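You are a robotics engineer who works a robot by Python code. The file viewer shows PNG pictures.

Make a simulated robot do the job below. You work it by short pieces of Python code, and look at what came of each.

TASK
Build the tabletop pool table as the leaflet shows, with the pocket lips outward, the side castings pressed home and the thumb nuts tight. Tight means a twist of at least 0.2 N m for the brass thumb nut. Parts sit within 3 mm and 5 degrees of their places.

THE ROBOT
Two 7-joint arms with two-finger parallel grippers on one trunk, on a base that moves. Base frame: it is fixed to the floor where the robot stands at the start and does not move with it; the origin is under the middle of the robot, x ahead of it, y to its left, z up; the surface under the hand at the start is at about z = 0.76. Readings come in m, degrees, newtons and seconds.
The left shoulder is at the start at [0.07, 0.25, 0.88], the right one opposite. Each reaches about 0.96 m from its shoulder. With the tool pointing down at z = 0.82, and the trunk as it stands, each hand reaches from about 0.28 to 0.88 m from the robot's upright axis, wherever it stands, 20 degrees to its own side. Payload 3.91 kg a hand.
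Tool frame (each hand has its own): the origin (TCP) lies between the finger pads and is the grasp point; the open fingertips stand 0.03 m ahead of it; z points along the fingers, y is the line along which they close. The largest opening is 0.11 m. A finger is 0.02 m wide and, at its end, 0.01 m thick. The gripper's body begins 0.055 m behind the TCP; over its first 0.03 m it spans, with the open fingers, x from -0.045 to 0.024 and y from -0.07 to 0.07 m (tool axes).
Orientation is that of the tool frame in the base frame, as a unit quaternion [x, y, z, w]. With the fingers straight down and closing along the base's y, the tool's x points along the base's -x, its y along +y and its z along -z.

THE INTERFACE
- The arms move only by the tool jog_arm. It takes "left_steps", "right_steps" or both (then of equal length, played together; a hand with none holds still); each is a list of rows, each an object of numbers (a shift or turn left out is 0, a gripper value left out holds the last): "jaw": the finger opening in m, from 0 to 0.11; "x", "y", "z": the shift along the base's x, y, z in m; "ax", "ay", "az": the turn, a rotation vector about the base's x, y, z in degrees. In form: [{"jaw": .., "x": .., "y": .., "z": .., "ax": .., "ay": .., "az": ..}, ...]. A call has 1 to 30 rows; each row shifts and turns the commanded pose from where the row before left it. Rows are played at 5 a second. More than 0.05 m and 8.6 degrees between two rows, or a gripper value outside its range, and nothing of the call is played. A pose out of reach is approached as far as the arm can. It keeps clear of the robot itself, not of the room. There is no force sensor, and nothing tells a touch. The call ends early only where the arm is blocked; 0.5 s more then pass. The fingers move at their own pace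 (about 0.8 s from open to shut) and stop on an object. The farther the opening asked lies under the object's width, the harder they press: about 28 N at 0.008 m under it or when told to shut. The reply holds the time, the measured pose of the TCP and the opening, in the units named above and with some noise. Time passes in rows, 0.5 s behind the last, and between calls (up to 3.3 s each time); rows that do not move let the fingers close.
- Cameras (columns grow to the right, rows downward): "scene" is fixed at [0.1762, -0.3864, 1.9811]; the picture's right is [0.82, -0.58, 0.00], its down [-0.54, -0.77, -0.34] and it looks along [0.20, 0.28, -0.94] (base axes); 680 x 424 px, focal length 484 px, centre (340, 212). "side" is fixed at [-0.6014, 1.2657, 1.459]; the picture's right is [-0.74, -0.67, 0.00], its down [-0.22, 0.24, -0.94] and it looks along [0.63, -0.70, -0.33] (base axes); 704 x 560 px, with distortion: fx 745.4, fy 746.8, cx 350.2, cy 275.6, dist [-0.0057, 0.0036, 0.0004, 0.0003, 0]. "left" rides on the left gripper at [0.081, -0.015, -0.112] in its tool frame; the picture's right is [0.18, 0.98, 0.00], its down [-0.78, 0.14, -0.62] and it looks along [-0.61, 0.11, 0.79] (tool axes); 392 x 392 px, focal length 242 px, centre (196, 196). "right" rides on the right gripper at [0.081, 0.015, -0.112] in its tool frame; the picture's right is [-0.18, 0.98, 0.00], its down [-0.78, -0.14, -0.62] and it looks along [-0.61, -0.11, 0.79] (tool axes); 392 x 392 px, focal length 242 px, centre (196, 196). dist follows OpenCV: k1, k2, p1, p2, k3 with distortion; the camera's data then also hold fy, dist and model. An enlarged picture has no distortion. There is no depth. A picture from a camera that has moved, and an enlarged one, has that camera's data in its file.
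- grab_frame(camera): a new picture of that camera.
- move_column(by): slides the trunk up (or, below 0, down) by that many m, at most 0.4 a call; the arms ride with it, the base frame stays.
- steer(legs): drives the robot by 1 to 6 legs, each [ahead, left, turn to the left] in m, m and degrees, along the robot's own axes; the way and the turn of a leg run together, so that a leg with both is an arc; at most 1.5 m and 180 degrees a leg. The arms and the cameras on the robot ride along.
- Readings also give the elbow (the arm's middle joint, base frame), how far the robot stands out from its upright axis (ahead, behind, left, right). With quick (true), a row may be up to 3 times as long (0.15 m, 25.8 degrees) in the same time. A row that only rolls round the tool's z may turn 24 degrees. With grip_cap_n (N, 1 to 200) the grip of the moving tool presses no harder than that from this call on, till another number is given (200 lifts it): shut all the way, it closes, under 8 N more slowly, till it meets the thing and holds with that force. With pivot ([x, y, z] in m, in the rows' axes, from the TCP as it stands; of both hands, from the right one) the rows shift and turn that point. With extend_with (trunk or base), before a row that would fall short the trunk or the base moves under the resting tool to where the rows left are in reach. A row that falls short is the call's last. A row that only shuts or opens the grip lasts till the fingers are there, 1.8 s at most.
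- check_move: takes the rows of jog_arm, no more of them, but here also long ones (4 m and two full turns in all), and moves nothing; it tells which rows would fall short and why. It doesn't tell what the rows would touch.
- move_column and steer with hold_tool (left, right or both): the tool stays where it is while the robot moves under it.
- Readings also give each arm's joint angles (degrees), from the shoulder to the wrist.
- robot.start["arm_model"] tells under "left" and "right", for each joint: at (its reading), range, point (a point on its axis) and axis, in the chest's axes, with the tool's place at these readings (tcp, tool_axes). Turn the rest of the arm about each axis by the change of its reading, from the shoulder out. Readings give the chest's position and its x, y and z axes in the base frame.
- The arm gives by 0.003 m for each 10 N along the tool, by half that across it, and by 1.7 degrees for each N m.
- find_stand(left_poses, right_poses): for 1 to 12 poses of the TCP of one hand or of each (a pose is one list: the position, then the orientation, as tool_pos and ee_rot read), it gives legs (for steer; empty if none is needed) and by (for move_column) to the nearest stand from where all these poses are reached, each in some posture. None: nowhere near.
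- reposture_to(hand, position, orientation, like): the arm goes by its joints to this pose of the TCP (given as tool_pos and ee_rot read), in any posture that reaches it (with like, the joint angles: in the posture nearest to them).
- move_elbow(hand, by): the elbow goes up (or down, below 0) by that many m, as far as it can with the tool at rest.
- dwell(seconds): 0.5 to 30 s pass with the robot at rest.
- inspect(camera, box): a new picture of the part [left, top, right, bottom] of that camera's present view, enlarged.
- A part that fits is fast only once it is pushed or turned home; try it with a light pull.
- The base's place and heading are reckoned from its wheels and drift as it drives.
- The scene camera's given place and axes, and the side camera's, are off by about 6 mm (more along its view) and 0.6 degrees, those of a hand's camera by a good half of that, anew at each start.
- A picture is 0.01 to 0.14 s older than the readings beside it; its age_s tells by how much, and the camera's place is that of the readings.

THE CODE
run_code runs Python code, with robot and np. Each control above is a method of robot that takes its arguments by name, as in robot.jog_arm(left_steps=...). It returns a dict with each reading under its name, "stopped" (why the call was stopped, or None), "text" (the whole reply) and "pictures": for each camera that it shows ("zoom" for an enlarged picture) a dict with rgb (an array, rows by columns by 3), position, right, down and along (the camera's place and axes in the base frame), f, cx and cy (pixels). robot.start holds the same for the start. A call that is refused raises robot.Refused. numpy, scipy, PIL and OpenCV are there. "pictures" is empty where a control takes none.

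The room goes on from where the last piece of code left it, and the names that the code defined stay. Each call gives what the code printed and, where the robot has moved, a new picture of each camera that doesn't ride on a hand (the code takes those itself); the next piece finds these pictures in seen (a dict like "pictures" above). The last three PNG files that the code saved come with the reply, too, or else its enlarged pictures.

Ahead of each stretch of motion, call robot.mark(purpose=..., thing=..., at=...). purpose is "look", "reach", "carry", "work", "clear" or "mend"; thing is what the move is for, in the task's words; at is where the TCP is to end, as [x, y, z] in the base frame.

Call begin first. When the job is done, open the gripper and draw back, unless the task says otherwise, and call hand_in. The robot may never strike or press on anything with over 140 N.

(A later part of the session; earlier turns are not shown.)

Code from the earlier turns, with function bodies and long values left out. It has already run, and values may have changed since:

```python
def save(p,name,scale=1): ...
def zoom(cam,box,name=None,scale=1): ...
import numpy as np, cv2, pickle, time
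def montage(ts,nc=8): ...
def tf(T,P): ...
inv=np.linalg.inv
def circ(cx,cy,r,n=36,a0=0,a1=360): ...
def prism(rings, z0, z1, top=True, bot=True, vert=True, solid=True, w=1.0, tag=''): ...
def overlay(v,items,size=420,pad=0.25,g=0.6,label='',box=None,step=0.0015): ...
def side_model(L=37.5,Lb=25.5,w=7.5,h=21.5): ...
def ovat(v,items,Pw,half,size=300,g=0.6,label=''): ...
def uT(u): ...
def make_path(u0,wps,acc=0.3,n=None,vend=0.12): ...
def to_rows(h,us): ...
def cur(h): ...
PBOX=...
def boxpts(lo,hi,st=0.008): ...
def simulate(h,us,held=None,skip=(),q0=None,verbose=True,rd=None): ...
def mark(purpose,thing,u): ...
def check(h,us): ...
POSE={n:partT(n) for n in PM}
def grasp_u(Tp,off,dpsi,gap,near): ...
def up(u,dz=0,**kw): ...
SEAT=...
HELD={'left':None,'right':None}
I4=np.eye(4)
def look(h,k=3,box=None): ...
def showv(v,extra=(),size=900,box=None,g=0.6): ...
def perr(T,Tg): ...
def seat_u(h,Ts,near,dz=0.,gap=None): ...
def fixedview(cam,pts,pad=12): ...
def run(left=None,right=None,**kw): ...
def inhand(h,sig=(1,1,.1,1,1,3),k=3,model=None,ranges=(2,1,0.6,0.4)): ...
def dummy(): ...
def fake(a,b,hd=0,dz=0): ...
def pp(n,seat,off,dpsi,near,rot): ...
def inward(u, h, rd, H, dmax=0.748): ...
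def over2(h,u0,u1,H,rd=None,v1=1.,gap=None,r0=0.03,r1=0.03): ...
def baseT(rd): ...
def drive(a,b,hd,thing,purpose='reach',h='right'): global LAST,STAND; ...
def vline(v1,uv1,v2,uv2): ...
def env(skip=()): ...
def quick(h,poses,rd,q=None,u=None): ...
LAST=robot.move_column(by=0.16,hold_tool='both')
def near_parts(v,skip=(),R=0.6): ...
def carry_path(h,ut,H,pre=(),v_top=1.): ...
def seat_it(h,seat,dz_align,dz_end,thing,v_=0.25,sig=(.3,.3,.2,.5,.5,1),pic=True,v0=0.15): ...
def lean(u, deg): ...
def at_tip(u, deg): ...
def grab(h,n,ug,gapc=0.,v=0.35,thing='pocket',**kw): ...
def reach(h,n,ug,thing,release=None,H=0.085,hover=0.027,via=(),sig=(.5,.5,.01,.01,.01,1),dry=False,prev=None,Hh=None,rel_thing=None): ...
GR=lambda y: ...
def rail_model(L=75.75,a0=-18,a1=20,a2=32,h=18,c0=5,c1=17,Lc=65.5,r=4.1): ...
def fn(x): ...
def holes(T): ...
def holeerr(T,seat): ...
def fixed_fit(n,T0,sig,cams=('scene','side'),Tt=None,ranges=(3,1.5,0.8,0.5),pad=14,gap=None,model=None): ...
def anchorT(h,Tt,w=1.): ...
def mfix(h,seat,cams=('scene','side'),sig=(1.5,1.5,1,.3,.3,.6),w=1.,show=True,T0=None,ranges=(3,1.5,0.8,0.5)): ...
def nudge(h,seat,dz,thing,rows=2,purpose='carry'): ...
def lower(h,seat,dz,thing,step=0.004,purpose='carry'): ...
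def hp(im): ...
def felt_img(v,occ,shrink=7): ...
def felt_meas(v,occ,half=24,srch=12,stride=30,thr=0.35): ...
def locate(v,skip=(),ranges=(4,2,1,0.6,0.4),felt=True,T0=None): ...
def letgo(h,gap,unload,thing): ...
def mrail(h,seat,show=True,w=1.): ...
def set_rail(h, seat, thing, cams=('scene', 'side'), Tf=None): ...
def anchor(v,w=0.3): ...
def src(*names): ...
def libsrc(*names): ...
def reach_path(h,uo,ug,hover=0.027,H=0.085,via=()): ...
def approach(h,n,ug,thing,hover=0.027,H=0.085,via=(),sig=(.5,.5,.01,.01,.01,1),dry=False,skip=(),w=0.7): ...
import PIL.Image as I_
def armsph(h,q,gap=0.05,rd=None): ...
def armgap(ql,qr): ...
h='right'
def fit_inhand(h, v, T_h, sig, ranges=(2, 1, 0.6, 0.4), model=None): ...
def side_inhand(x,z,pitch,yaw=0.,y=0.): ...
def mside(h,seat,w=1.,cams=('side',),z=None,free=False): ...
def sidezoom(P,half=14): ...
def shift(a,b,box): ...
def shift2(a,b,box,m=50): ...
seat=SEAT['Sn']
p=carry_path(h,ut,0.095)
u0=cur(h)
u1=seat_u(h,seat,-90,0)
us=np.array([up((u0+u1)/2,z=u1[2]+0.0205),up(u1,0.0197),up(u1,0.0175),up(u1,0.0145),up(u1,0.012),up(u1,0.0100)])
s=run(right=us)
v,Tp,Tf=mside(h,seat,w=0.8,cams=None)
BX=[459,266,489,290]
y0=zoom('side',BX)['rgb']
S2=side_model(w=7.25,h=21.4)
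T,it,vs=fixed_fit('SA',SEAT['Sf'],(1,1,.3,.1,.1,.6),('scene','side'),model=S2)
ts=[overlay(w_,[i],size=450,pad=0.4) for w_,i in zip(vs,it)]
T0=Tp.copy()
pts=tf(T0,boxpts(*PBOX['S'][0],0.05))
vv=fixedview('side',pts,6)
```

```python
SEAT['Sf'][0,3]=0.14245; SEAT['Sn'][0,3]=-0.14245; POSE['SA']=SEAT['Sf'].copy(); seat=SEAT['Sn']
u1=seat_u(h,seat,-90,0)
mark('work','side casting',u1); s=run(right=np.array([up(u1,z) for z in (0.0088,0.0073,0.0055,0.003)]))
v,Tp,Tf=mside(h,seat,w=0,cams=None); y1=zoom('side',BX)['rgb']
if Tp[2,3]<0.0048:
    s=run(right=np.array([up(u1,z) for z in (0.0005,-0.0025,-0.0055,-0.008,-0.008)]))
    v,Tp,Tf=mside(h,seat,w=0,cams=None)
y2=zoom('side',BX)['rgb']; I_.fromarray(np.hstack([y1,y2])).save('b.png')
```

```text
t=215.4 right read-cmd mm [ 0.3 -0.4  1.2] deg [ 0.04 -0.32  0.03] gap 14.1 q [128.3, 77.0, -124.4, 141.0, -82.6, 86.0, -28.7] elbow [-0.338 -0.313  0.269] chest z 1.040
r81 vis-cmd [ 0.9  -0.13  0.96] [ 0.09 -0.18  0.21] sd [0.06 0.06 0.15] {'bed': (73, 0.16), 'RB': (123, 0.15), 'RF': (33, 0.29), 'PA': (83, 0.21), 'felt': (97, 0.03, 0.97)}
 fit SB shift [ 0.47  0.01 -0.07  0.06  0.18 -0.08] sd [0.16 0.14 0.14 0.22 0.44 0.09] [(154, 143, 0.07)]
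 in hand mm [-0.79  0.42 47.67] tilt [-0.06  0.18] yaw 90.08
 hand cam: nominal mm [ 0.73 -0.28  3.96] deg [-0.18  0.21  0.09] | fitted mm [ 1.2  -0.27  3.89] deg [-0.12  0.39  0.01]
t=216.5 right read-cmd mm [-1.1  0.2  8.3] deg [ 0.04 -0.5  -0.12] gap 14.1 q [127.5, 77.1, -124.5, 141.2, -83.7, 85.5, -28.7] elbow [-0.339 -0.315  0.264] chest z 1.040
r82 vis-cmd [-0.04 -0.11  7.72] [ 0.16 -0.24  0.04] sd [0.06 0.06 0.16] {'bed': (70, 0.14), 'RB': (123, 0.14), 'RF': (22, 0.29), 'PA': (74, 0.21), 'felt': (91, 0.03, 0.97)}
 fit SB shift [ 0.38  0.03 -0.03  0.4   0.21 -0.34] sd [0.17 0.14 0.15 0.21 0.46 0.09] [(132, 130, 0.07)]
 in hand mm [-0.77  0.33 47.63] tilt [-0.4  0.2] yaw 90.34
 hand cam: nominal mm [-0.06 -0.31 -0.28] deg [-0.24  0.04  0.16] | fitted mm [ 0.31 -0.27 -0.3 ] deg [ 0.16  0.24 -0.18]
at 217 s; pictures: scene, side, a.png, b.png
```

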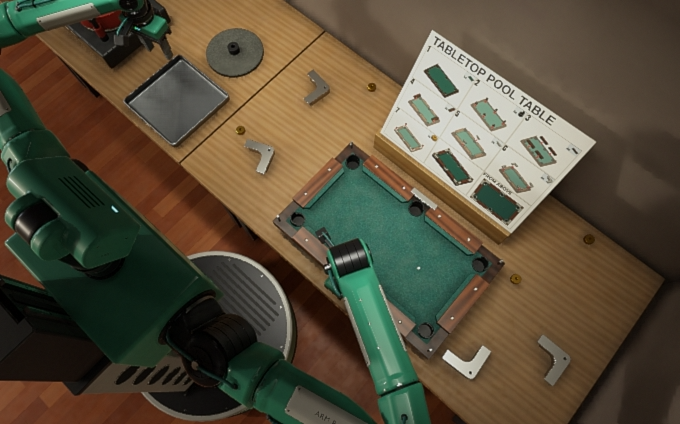

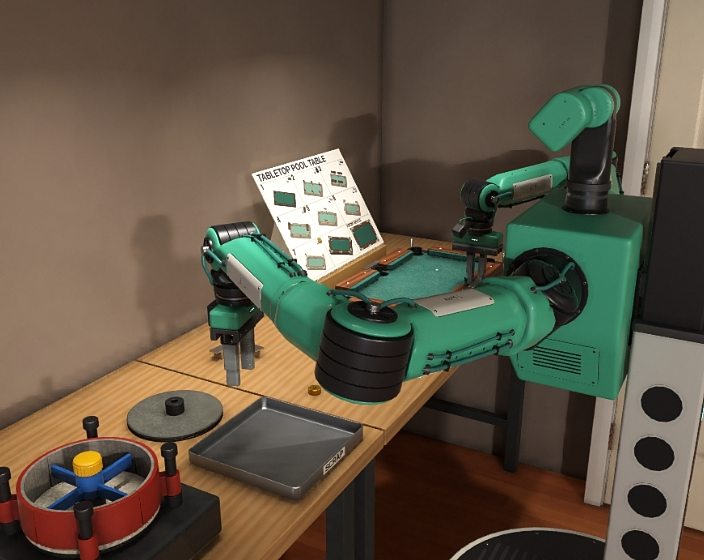

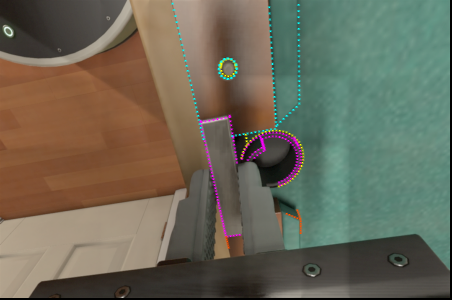

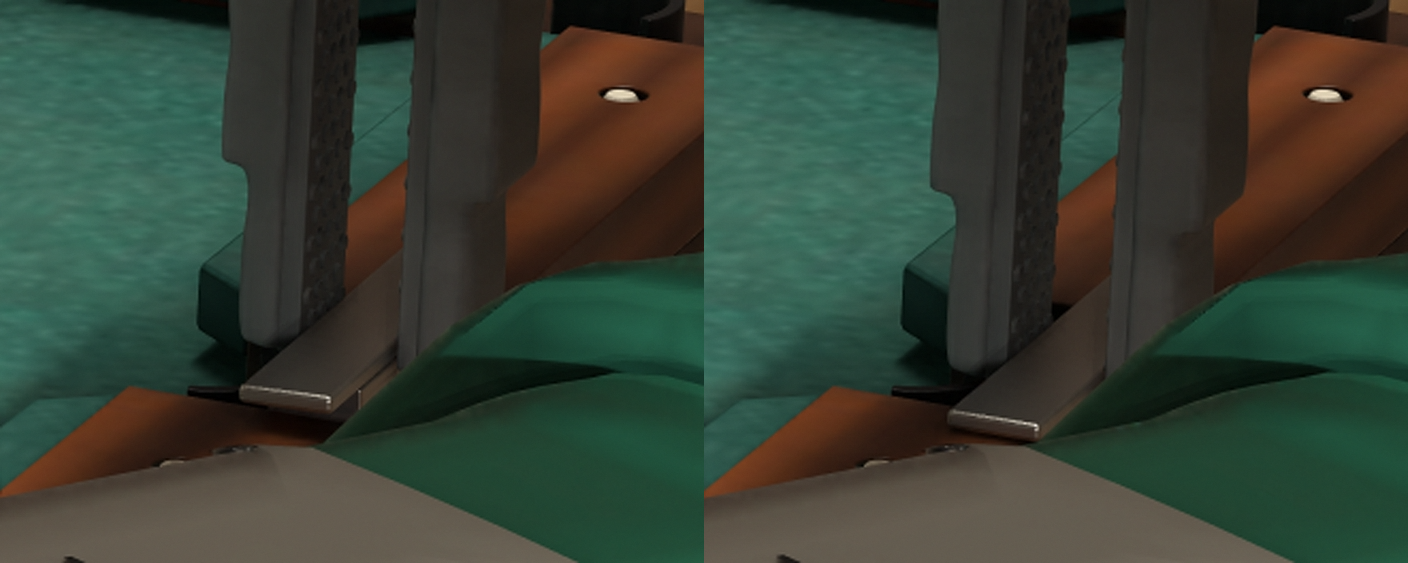

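```python
mark('work','side casting',up(u1,0.0022)); s=run(right=np.array([up(u1,z) for z in (-0.004,-0.0005,0.0012,0.0022)]))
y3=zoom('side',BX)['rgb']
for nm,bx in (('casting',(240,400,335,432)),('finger',(222,150,350,230)),('dowel',(595,80,650,110))): print(nm,shift(y2,y3,bx))
v=look(h); Tt=locate(v); print(perr(Tt@HELD[h][1],seat))
I_.fromarray(np.hstack([y2,y3])).save('b.png')
```

```text
t=217.8 right read-cmd mm [ 0.  -0.5 -0.3] deg [ 0.04 -0.32  0.03] gap 14.1 q [127.8, 77.2, -123.9, 141.2, -82.9, 86.0, -28.7] elbow [-0.339 -0.315  0.264] chest z 1.039
casting [ -0.66 -22.17   0.98]
finger [ -0.84 -21.38   0.99]
dowel [ 0.01 -0.01  1.  ]
r83 vis-cmd [ 0.28 -0.08  0.94] [ 0.09 -0.09  0.13] sd [0.06 0.06 0.15] {'bed': (73, 0.14), 'RB': (115, 0.14), 'RF': (23, 0.26), 'PA': (81, 0.2), 'felt': (95, 0.03, 0.97)}
mm [ 0.17 -0.16  3.14] deg [-0.09  0.13  0.09]
at 218 s; pictures: scene, side, b.png
```

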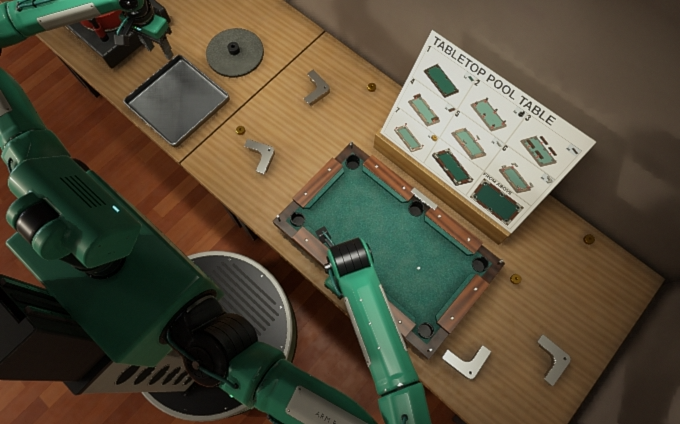

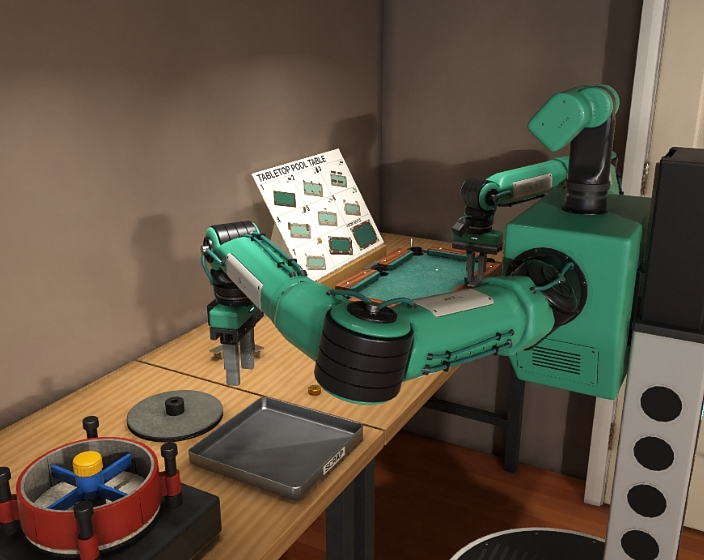

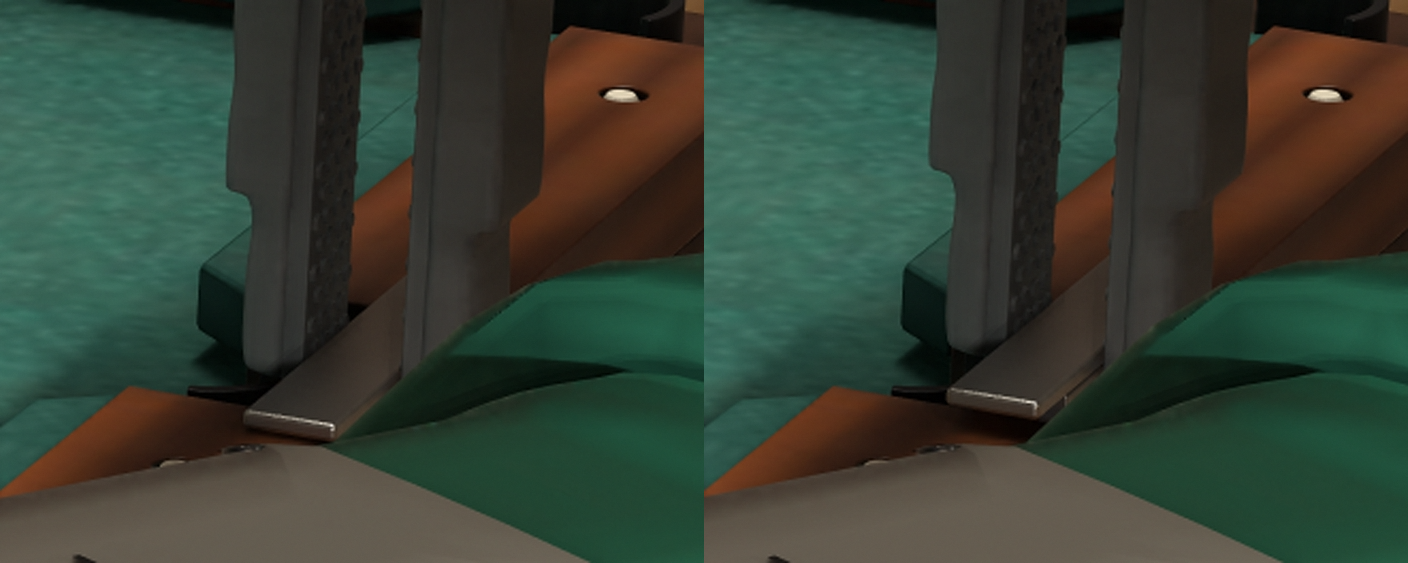

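```python
mark('mend','side casting',u1)
s=run(right=np.array([up(u1,z) for z in (0.008,0.0145,0.0145,0.011,0.008,0.006,0.0035,0.001,-0.0007)]))
y4=zoom('side',BX)['rgb']; print('casting',shift2(y2,y4,(240,400,335,432)),'finger',shift2(y2,y4,(222,150,350,230)))
v=look(h); Tt=locate(v); Tp=Tt@HELD[h][1]; print(perr(Tp,seat))
if Tp[2,3]<0.003:
    mark('work','side casting',u1); s=run(right=np.array([up(u1,z) for z in (-0.003,-0.0055,-0.008,-0.008)]))
y5=zoom('side',BX)['rgb']
for nm,bx in (('casting',(240,400,335,432)),('finger',(222,150,350,230)),('dowel',(595,80,650,110))): print(nm,shift(y2,y4,bx),shift(y2,y5,bx))
I_.fromarray(np.hstack([y4,y5])).save('b.png')
```

```text
t=219.8 right read-cmd mm [ 0.8 -0.5  0.1] deg [ 0.04 -0.32  0.03] gap 14.1 q [126.7, 77.2, -123.4, 141.3, -83.5, 85.9, -28.5] elbow [-0.337 -0.312  0.264] chest z 1.039
casting (np.int64(0), np.int64(-2), 0.99) finger (np.int64(0), np.int64(-1), 1.0)
r84 vis-cmd [ 0.06 -0.17  0.33] [ 0.14 -0.21  0.18] sd [0.06 0.06 0.16] {'bed': (71, 0.15), 'RB': (120, 0.14), 'RF': (22, 0.26), 'PA': (76, 0.2), 'felt': (91, 0.03, 0.97)}
mm [-0.09 -0.35 -0.37] deg [-0.21  0.18  0.14]
t=220.7 right read-cmd mm [ 0.8 -0.4  7.4] deg [ 0.04 -0.5  -0.12] gap 14.1 q [126.3, 77.2, -123.3, 141.1, -83.8, 85.8, -28.6] elbow [-0.337 -0.315  0.262] chest z 1.040
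casting [ 0.21 -2.05  0.99] [-0.12 -0.01  1.  ]
finger [ 0.3  -1.48  1.  ] [-0.17  0.32  1.  ]
dowel [0.01 0.02 1.  ] [-0.01  0.01  1.  ]
at 221 s; pictures: scene, side, b.png
```

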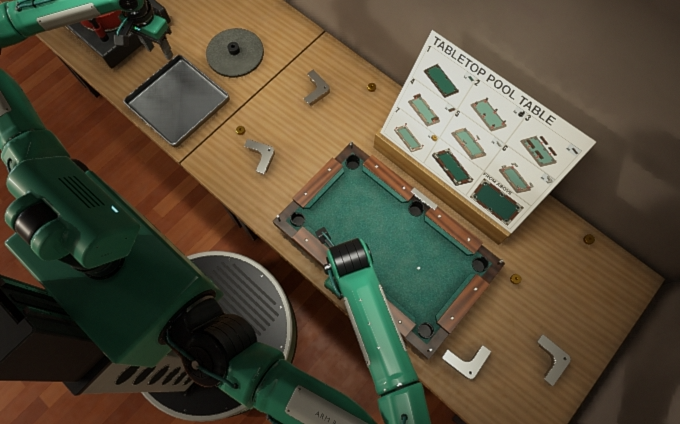

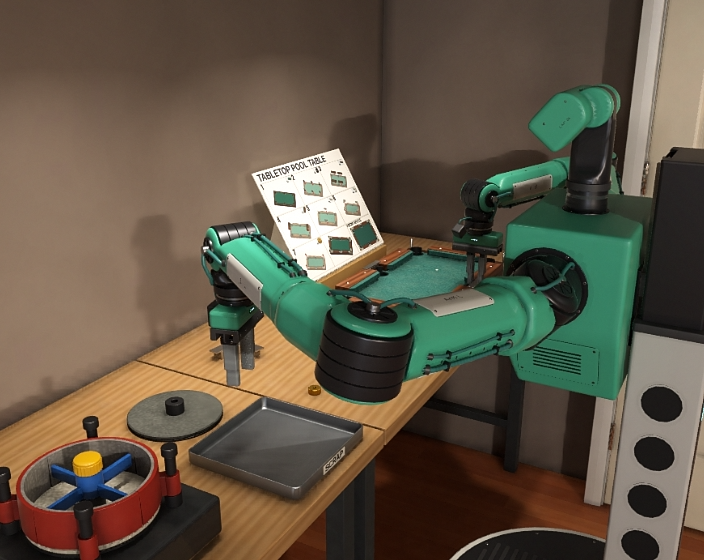

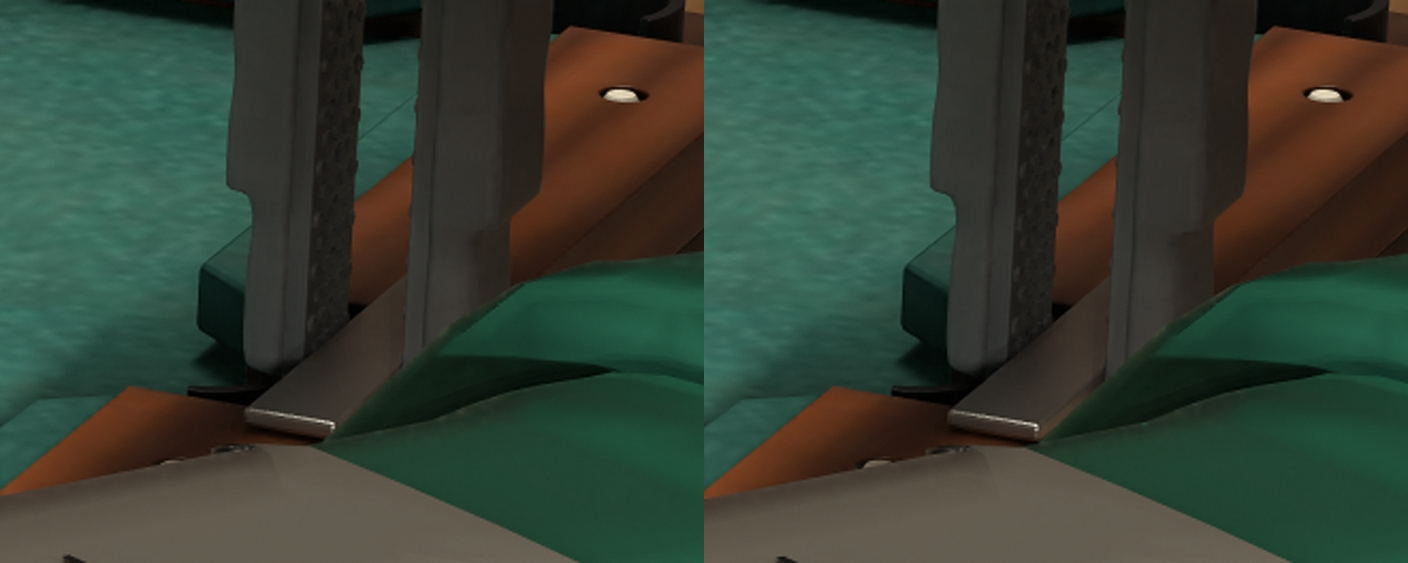

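```python
mark('work','side casting',up(u1,0.0011)); s=run(right=np.array([up(u1,z) for z in (-0.0045,-0.0015,0.0002,0.0011)]))
y6=zoom('side',BX)['rgb']
for nm,bx in (('casting',(240,400,335,432)),('finger',(222,150,350,230)),('dowel',(595,80,650,110))): print(nm,shift(y2,y6,bx))
v=look(h); Tt=locate(v); print(perr(Tt@HELD[h][1],seat))
I_.fromarray(np.hstack([y5,y6])).save('b.png')
```

```text
t=221.6 right read-cmd mm [ 0.8 -0.5 -1.8] deg [ 0.04 -0.5  -0.12] gap 14.1 q [126.3, 77.3, -123.0, 141.4, -83.6, 86.1, -28.5] elbow [-0.337 -0.313  0.264] chest z 1.040
casting [ 0.46 -0.44  0.98]
finger [-0.33  0.68  1.  ]
dowel [-0.02  0.    1.  ]
r85 vis-cmd [ 0.04 -0.16 -1.58] [ 0.13 -0.25  0.11] sd [0.06 0.06 0.16] {'bed': (69, 0.12), 'RB': (123, 0.14), 'RF': (22, 0.25), 'PA': (74, 0.21), 'felt': (91, 0.03, 0.98)}
mm [-0.05 -0.36 -0.47] deg [-0.25  0.11  0.13]
at 222 s; pictures: scene, side, b.png
```

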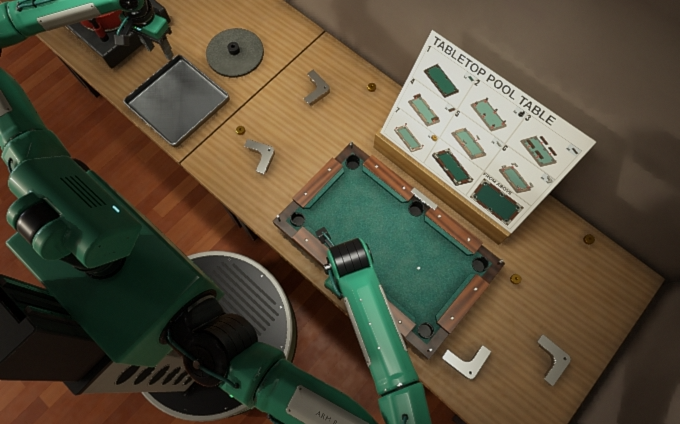

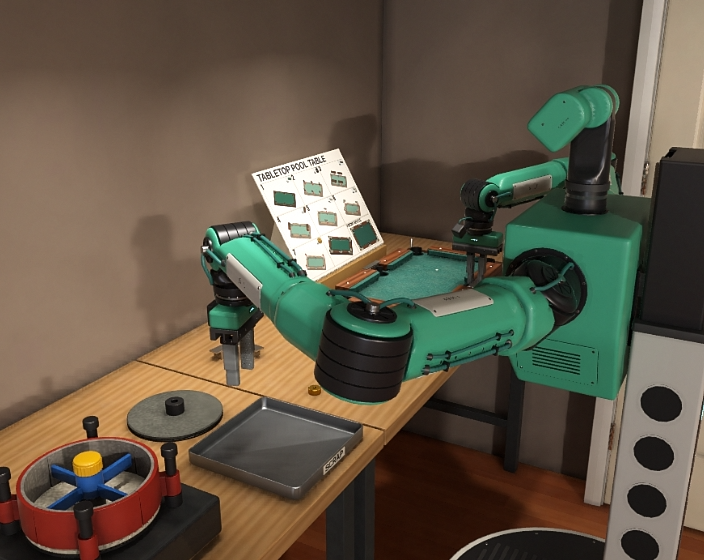

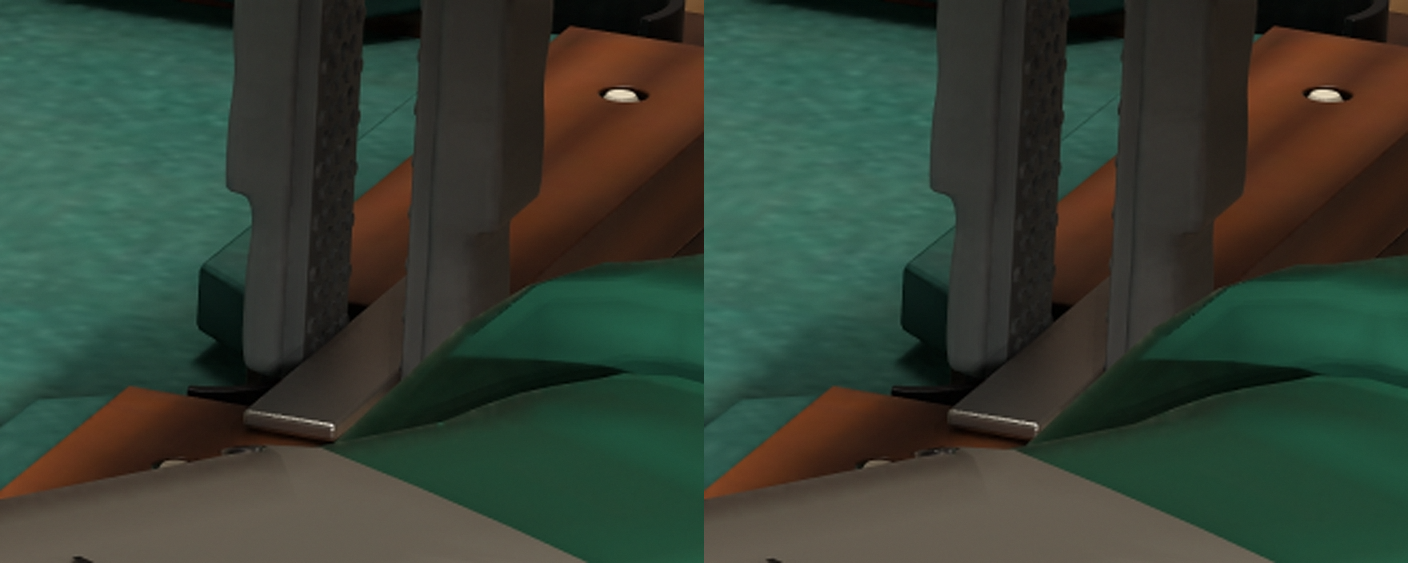

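```python
POSE['SB']=SEAT['Sn'].copy(); HELD[h]=None
letgo(h,0.026,0.,'side casting')
y7=zoom('side',BX)['rgb']
print('casting',shift(y2,y7,(240,400,335,432)))
v=look(h); Tt=locate(v)
I_.fromarray(np.hstack([y6,y7])).save('b.png')
```

```text
t=222.2 right read-cmd mm [ 1.5 -1.2  0.9] deg [ 0.04 -0.41 -0.04] gap 26.4 q [126.4, 77.1, -122.8, 141.2, -83.3, 86.2, -28.5] elbow [-0.337 -0.314  0.265] chest z 1.040
casting [ 0.46 -0.43  0.97]
r86 vis-cmd [1.04 0.15 0.25] [ 0.1  -0.24  0.1 ] sd [0.06 0.05 0.13] {'bed': (70, 0.15), 'RB': (102, 0.11), 'RF': (10, 0.43), 'SB': (123, 0.16), 'PA': (100, 0.21), 'felt': (92, 0.03, 0.98)}
at 222 s; pictures: scene, side, b.png
```

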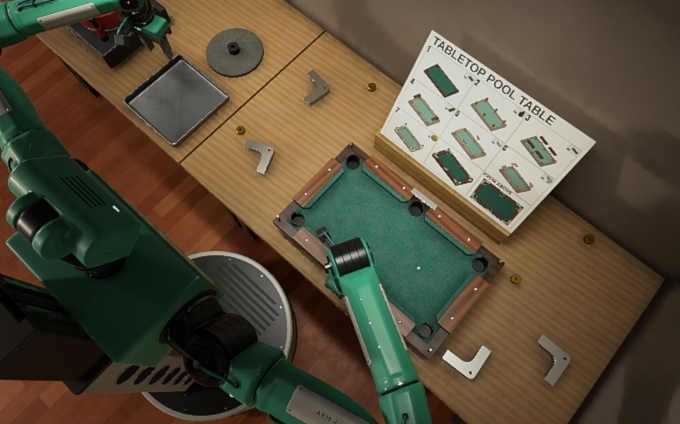

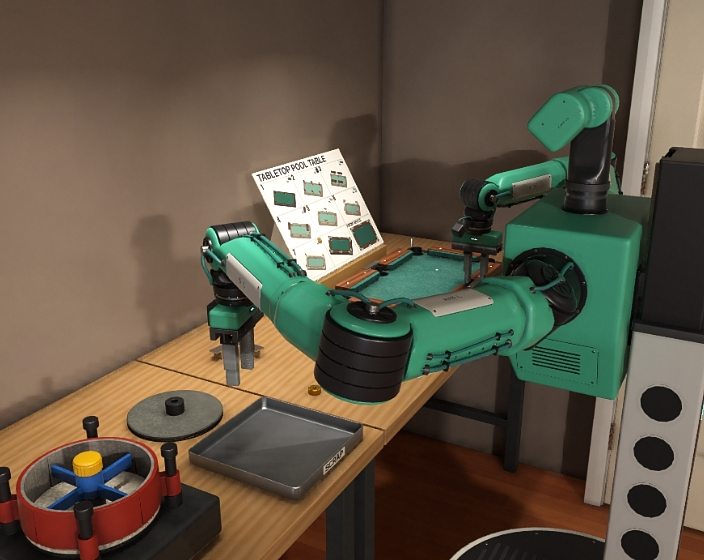

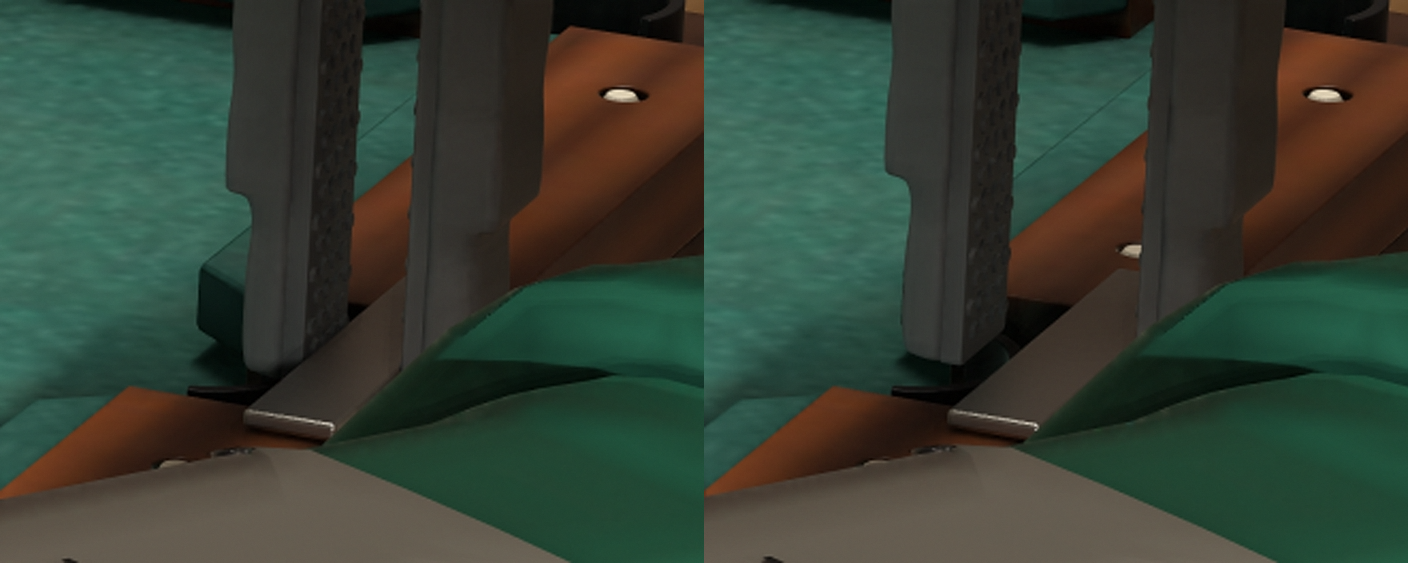

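```python
ZK=47.6
GK1=((-44,1.1,ZK),180); GK2=((1.1,-44,ZK),-90)
def kplan(h,n,st,GK,near,rot,u0,q0=None):
    ug=grasp_u(POSE[n],GK[0],GK[1],0.042,near); p=reach_path(h,u0,ug,hover=0.02,H=0.095); print(n,ug.round(3)); Q,_=simulate(h,np.r_[[u0],p,[ug]],skip=[n,'SB'],q0=q0)
    us=grasp_u(SEAT[st],GK[0],GK[1],0.0236,ug[3]+rot); print(st,us.round(3)); Hd=(n,inv(uT(ug))@POSE[n])
    p=make_path(up(ug,gap=.0236),over2(h,ug,us,0.10,gap=.0236)); Q,_=simulate(h,p,held=None,skip=[n],q0=Q[-1]); return us,Q[-1]
u,q=kplan('right','KC','Knr',GK2,-266,0,cur('right')); u,q=kplan('right','KD','Kfr',GK2,-180,0,u,q)
u,q=kplan('left','KB','Knl',GK1,81,-171,cur('left')); u,q=kplan('left','KA','Kfl',GK2,-157,67,u,q)
a=zoom('scene',[300,62,340,110]); b=zoom('side',[325,350,380,392]); c=zoom('scene',[435,338,500,388])
ims=[I_.fromarray(x['rgb']) for x in (a,b,c)]; ims=[im.resize((int(im.width*420/im.height),420)) for im in ims]
W_=I_.new('RGB',(sum(im.width for im in ims),420)); x=0
for im in ims: W_.paste(im,(x,0)); x+=im.width
W_.save('b.png')
```

```text
KC [  -0.106   -0.302   -0.023 -266.154    0.       0.       0.042]
right 31 rows; ikerr 0.0000 q_end [ 128.  102. -128.  106.  -97.   92.   92.] margin [36. 45. 19.  3. 67.  7. 79.] elbow [-0.476 -0.322  0.158]
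   close: ['finger-PA_1 3@0.0', 'body-RD_0 15@30.5', 'body-stud-1-1 19@30.5', 'body-dowel-1-12 23@30.5']
Knr [  -0.138   -0.193    0.048 -270.       0.       0.       0.024]
right 10 rows; ikerr 0.0000 q_end [ 132.  103. -121.  125.  -91.  103.  114.] margin [35. 44. 20. 19. 67.  5. 58.] elbow [-0.476 -0.322  0.155]
   close: ['finger-PC_1 2@9.5', 'finger-RF_0 5@9.5', 'body-stud-1-1 21@0.0', 'body-RD_0 24@0.0']
KD [   0.028   -0.495   -0.023 -180.021    0.       0.       0.042]
right 21 rows; ikerr 0.0000 q_end [ 103.   70. -125.   43.  -70.   78.  -30.] margin [36. 44. 22. 19. 73.  7. 58.] elbow [-0.278 -0.298  0.235]
   close: ['finger-PC_1 2@0.0', 'finger-RF_0 5@0.0']
Kfr [   0.093   -0.238    0.048 -180.       0.       0.       0.024]
right 14 rows; ikerr 0.0000 q_end [ 117.   67. -125.   82.  -78.   83.   11.] margin [ 47.  75.  22.  41.  84.  23. 142.] elbow [-0.271 -0.289  0.28 ]
   close: ['finger-PF_1 2@13.5', 'finger-RD_0 7@13.5']
KB [ 0.26   0.483 -0.023 81.134  0.     0.     0.042]
left 20 rows; ikerr 0.0000 q_end [ 100.   16. -121.   57.  115.  -72.  115.] margin [40. 39. 25. 32. 47. 21. 57.] elbow [-0.044  0.668  0.271]
   close: []
Knl [ -0.138   0.193   0.048 -90.      0.      0.      0.024]
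left 27 rows; ikerr 0.0000 q_end [107.  -2. -99. 109. 103. -76.  18.] margin [57. 21. 26. 35. 46. 34. 57.] elbow [-0.045  0.542  0.322]
   close: ['finger-PB_1 2@26.5', 'finger-RB_0 5@26.5']
KA [  -0.041    0.4     -0.023 -157.269    0.       0.       0.042]
left 18 rows; ikerr 0.0000 q_end [  93.   31. -101.  119.   88.  -80.  -70.] margin [ 61.  21.  46.  25.  57.  27. 101.] elbow [-0.078  0.764  0.229]
   close: ['finger-PB_1 2@0.0', 'finger-RB_0 5@0.0']
Kfl [  0.138   0.193   0.048 -90.      0.      0.      0.024]
left 15 rows; ikerr 0.0000 q_end [  98.   -5. -100.   61.  102.  -85.  -25.] margin [ 66.  18.  47.  25.  60.  27. 101.] elbow [-0.036  0.519  0.266]
   close: ['finger-PD_1 2@14.5', 'finger-RC_0 5@14.5']
at 222 s; pictures: b.png
```

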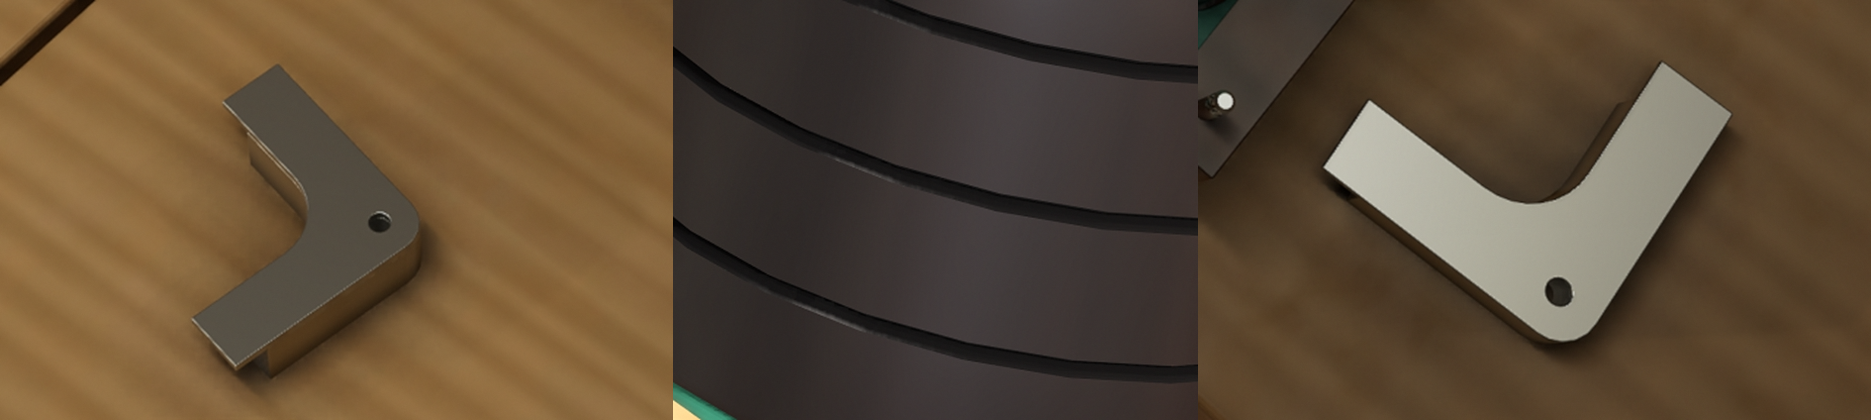

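```python
h='right'; ug=grasp_u(POSE['KC'],GK2[0],GK2[1],0.042,-266)
p=reach_path(h,cur(h),ug,hover=0.02,H=0.088); Q_,EL=simulate(h,np.r_[p,[ug]],skip=['KC','SB']); print(len(p),EL.min(0))
r=robot.check_move(right_steps=to_rows(h,np.r_[p,[ug]][::-1][::2][::-1])[0]); print(r['text'][:300])
if 'every row' in r['text']: v=approach(h,'KC',ug,'corner casting',hover=0.02,H=0.088)
```

```text
right 30 rows; ikerr 0.0000 q_end [ 128.  102. -128.  106.  -97.   92.   92.] margin [36. 45. 19.  3. 67.  8. 79.] elbow [-0.476 -0.322  0.159]
   close: ['finger-PA_1 7@0.0', 'body-RD_0 15@29.5', 'body-stud-1-1 19@29.5', 'body-dowel-1-12 23@29.5']
29 [-0.4758 -0.328   0.1587]
every row is in reach
t=228.5 right read-cmd mm [ 0.3 -1.9  0.5] deg [0.04 0.19 0.3 ] gap 41.5 q [125.2, 101.6, -122.1, 105.9, -95.5, 94.5, 92.0] elbow [-0.479 -0.321  0.164] chest z 1.040
r87 vis-cmd [ 1.08 -1.59  0.93] [0.08 0.14 0.18] sd [0.13 0.12 0.21] {'KC': (242, 0.11)}
 offset now [0.11 5.03 2.18 0.15 0.23 0.08] w 0.7
 fit KC shift [ 0.   -0.02  0.   -0.   -0.   -0.04] sd [0.03 0.04 0.01 0.01 0.01 0.05] [(477, 473, 0.12)]
at 228 s; pictures: scene, side, a.png
```

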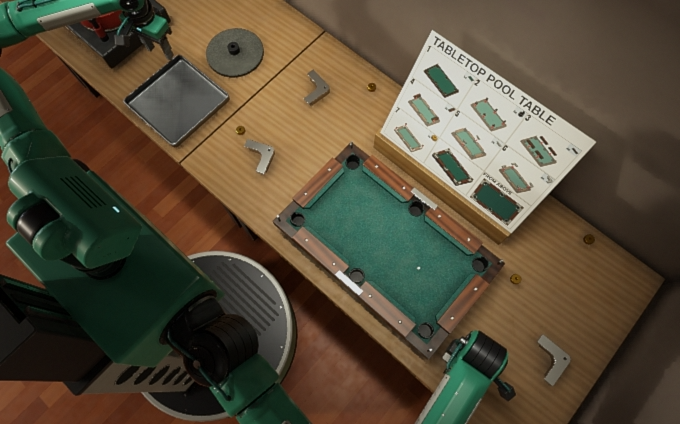

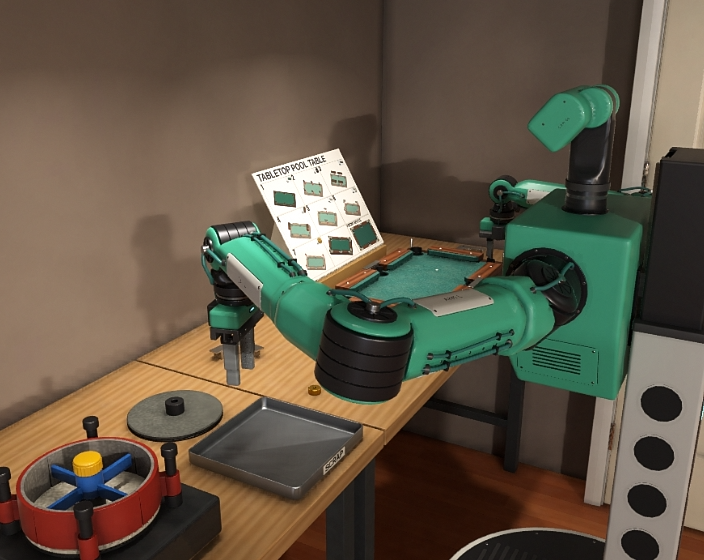

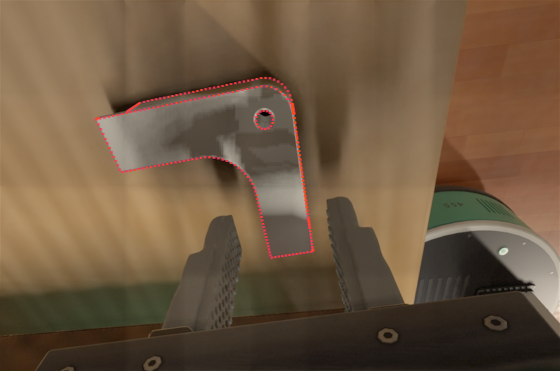

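```python
ZK=46.6; GK1=((-44,1.1,ZK),180); GK2=((1.1,-44,ZK),-90)
ug=grasp_u(POSE['KC'],GK2[0],GK2[1],0.042,-266)
s=grab(h,'KC',ug,gapc=0.,thing='corner casting')
v=look(h); Tt=locate(v); Th,it=fit_inhand(h,v,HELD[h][1],(1,1,1,.3,.3,1)); HELD[h]=('KC',Th)
save(overlay(v,it,size=600,pad=0.2),'a.png')
seat=SEAT['Knr']; ut=seat_u(h,seat,-270,0.037); print(ut)
p=carry_path(h,ut,0.102); Q_,EL=simulate(h,p,held=HELD[h]); check(h,p)
```

```text
t=230.0 right read-cmd mm [ 0.6 -2.   1. ] deg [0.15 0.28 0.37] gap 23.1 q [123.2, 101.5, -123.7, 105.7, -96.1, 91.0, 92.0] elbow [-0.475 -0.324  0.166] chest z 1.040
r88 vis-cmd [ 0.78 -1.34  1.36] [0.14 0.19 0.34] sd [2. 2. 2.] {}
 fit KC shift [ 0.5  -0.81  0.74  0.43 -0.11 -0.31] sd [0.05 0.07 0.16 0.12 0.14 0.06] [(417, 416, 0.08)]
 in hand mm [43.19 -0.6  45.86] tilt [-0.43 -0.11] yaw 90.31
[  -0.1379   -0.1942    0.0832 -269.6949    0.4308   -0.1067    0.    ]
right 10 rows; ikerr 0.0000 q_end [ 129.  101. -113.  124.  -87.  106.  114.] margin [40. 46. 23. 20. 68.  6. 57.] elbow [-0.469 -0.324  0.167]
   close: ['held-table 3@0.0', 'held-stud-1-1 5@9.5', 'body-RD_0 17@0.0', 'body-stud-1-1 19@0.0', 'body-dowel-1-12 24@0.0']
check: every row is in reach
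at 230 s; pictures: scene, side, a.png
```

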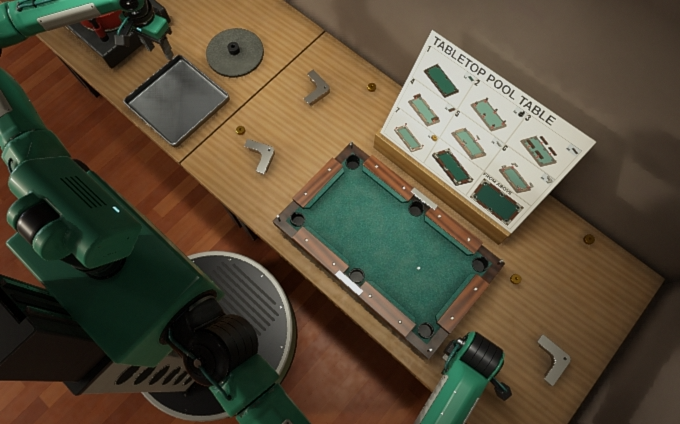

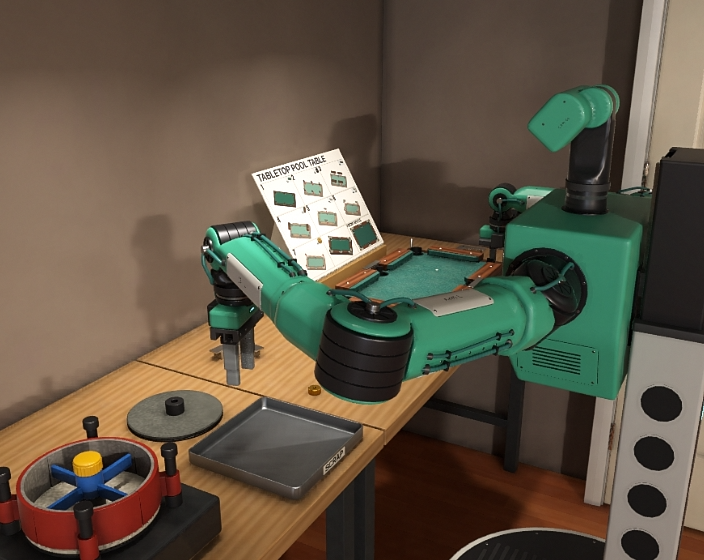

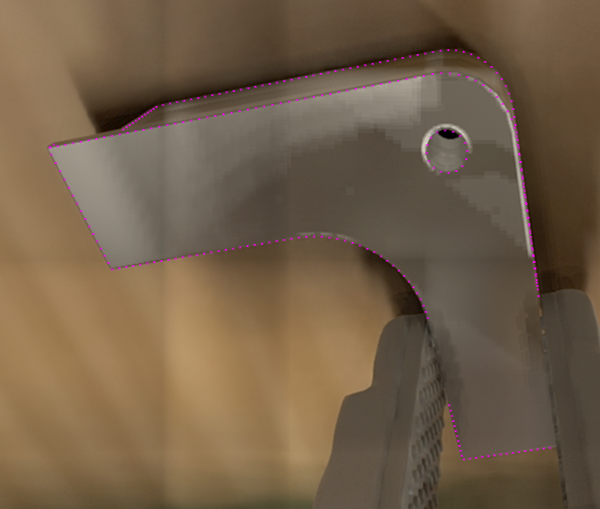

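```python
def mcorner(h,seat,w=1.,cams=None,sig=(.7,.7,.7,1.5,1.5,1),upd=True,ranges=(2,1,0.6,0.4)):
    n=HELD[h][0]; v=look(h); Tt=locate(v); Th,it=fit_inhand(h,v,HELD[h][1],sig,ranges=ranges); Tp=Tt@Th; print(' hand cam:',perr(Tp,seat))
    if upd: HELD[h]=(n,Th)
    if w: anchor(v,w)
    c=seat[:2,3]*1000; tip=[prism([circ(*c,2.2,24)],31.9,32,bot=False,vert=False,solid=False),prism([circ(*c,3,24)],31,31.1,bot=False,vert=False,solid=False)]
    ts=[showv(v,it,size=480),ovat(v,[(tip,I4,())],tf(Tp,[0,0,.015]),0.008,320,g=0.5)]; Tf=None
    if cams:
        Tf,itf,vs=fixed_fit(n,Tp,(1,1,1.5,.7,.7,.6),cams,Tt=Tt,gap=LAST[h+'_finger_gap'],pad=6); print(' fixed:',perr(Tf,seat)); ts+=[overlay(w_,[i],size=400,pad=0.15) for w_,i in zip(vs,itf)]
    save(montage(ts,4),'a.png'); return v,Tp,Tf
mark('carry','corner casting',seat_u(h,seat,-270,0)); s=run(right=p)
if not s: v,Tp,Tf=mcorner(h,seat,cams=('side',))
```

```text
t=232.5 right read-cmd mm [-0.8  1.5 -0.3] deg [ 0.14 -0.02  0.13] gap 23.1 q [128.3, 101.3, -112.1, 124.0, -86.8, 106.7, 114.2] elbow [-0.472 -0.323  0.165] chest z 1.038
r89 vis-cmd [-0.8   0.26 -0.13] [0.23 0.02 0.2 ] sd [0.08 0.09 0.17] {'bed': (133, 0.05), 'RD': (173, 0.14), 'RF': (35, 0.14), 'PC': (19, 0.1), 'felt': (52, 0.03, 0.98)}
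 fit KC shift [-0.04  0.2   0.19  0.34 -0.11 -0.08] sd [0.05 0.06 0.15 0.1  0.15 0.06] [(417, 410, 0.07)]
 in hand mm [43.39 -0.63 45.66] tilt [-0.77 -0.22] yaw 90.38
 hand cam: mm [-0.74  0.08 37.05] deg [-0.32  0.3   0.16]
 offset now [-1.02  5.76  1.77  0.13  0.33  0.29] w 1.0
 fit KC shift [-0.09 -0.01 -0.02  0.42  0.03 -0.05] sd [0.34 0.93 0.46 0.33 0.31 0.19] [(157, 148, 0.11)]
 fixed: mm [-0.65  0.08 37.03] deg [-0.74  0.27  0.11]
at 232 s; pictures: scene, side, a.png
```

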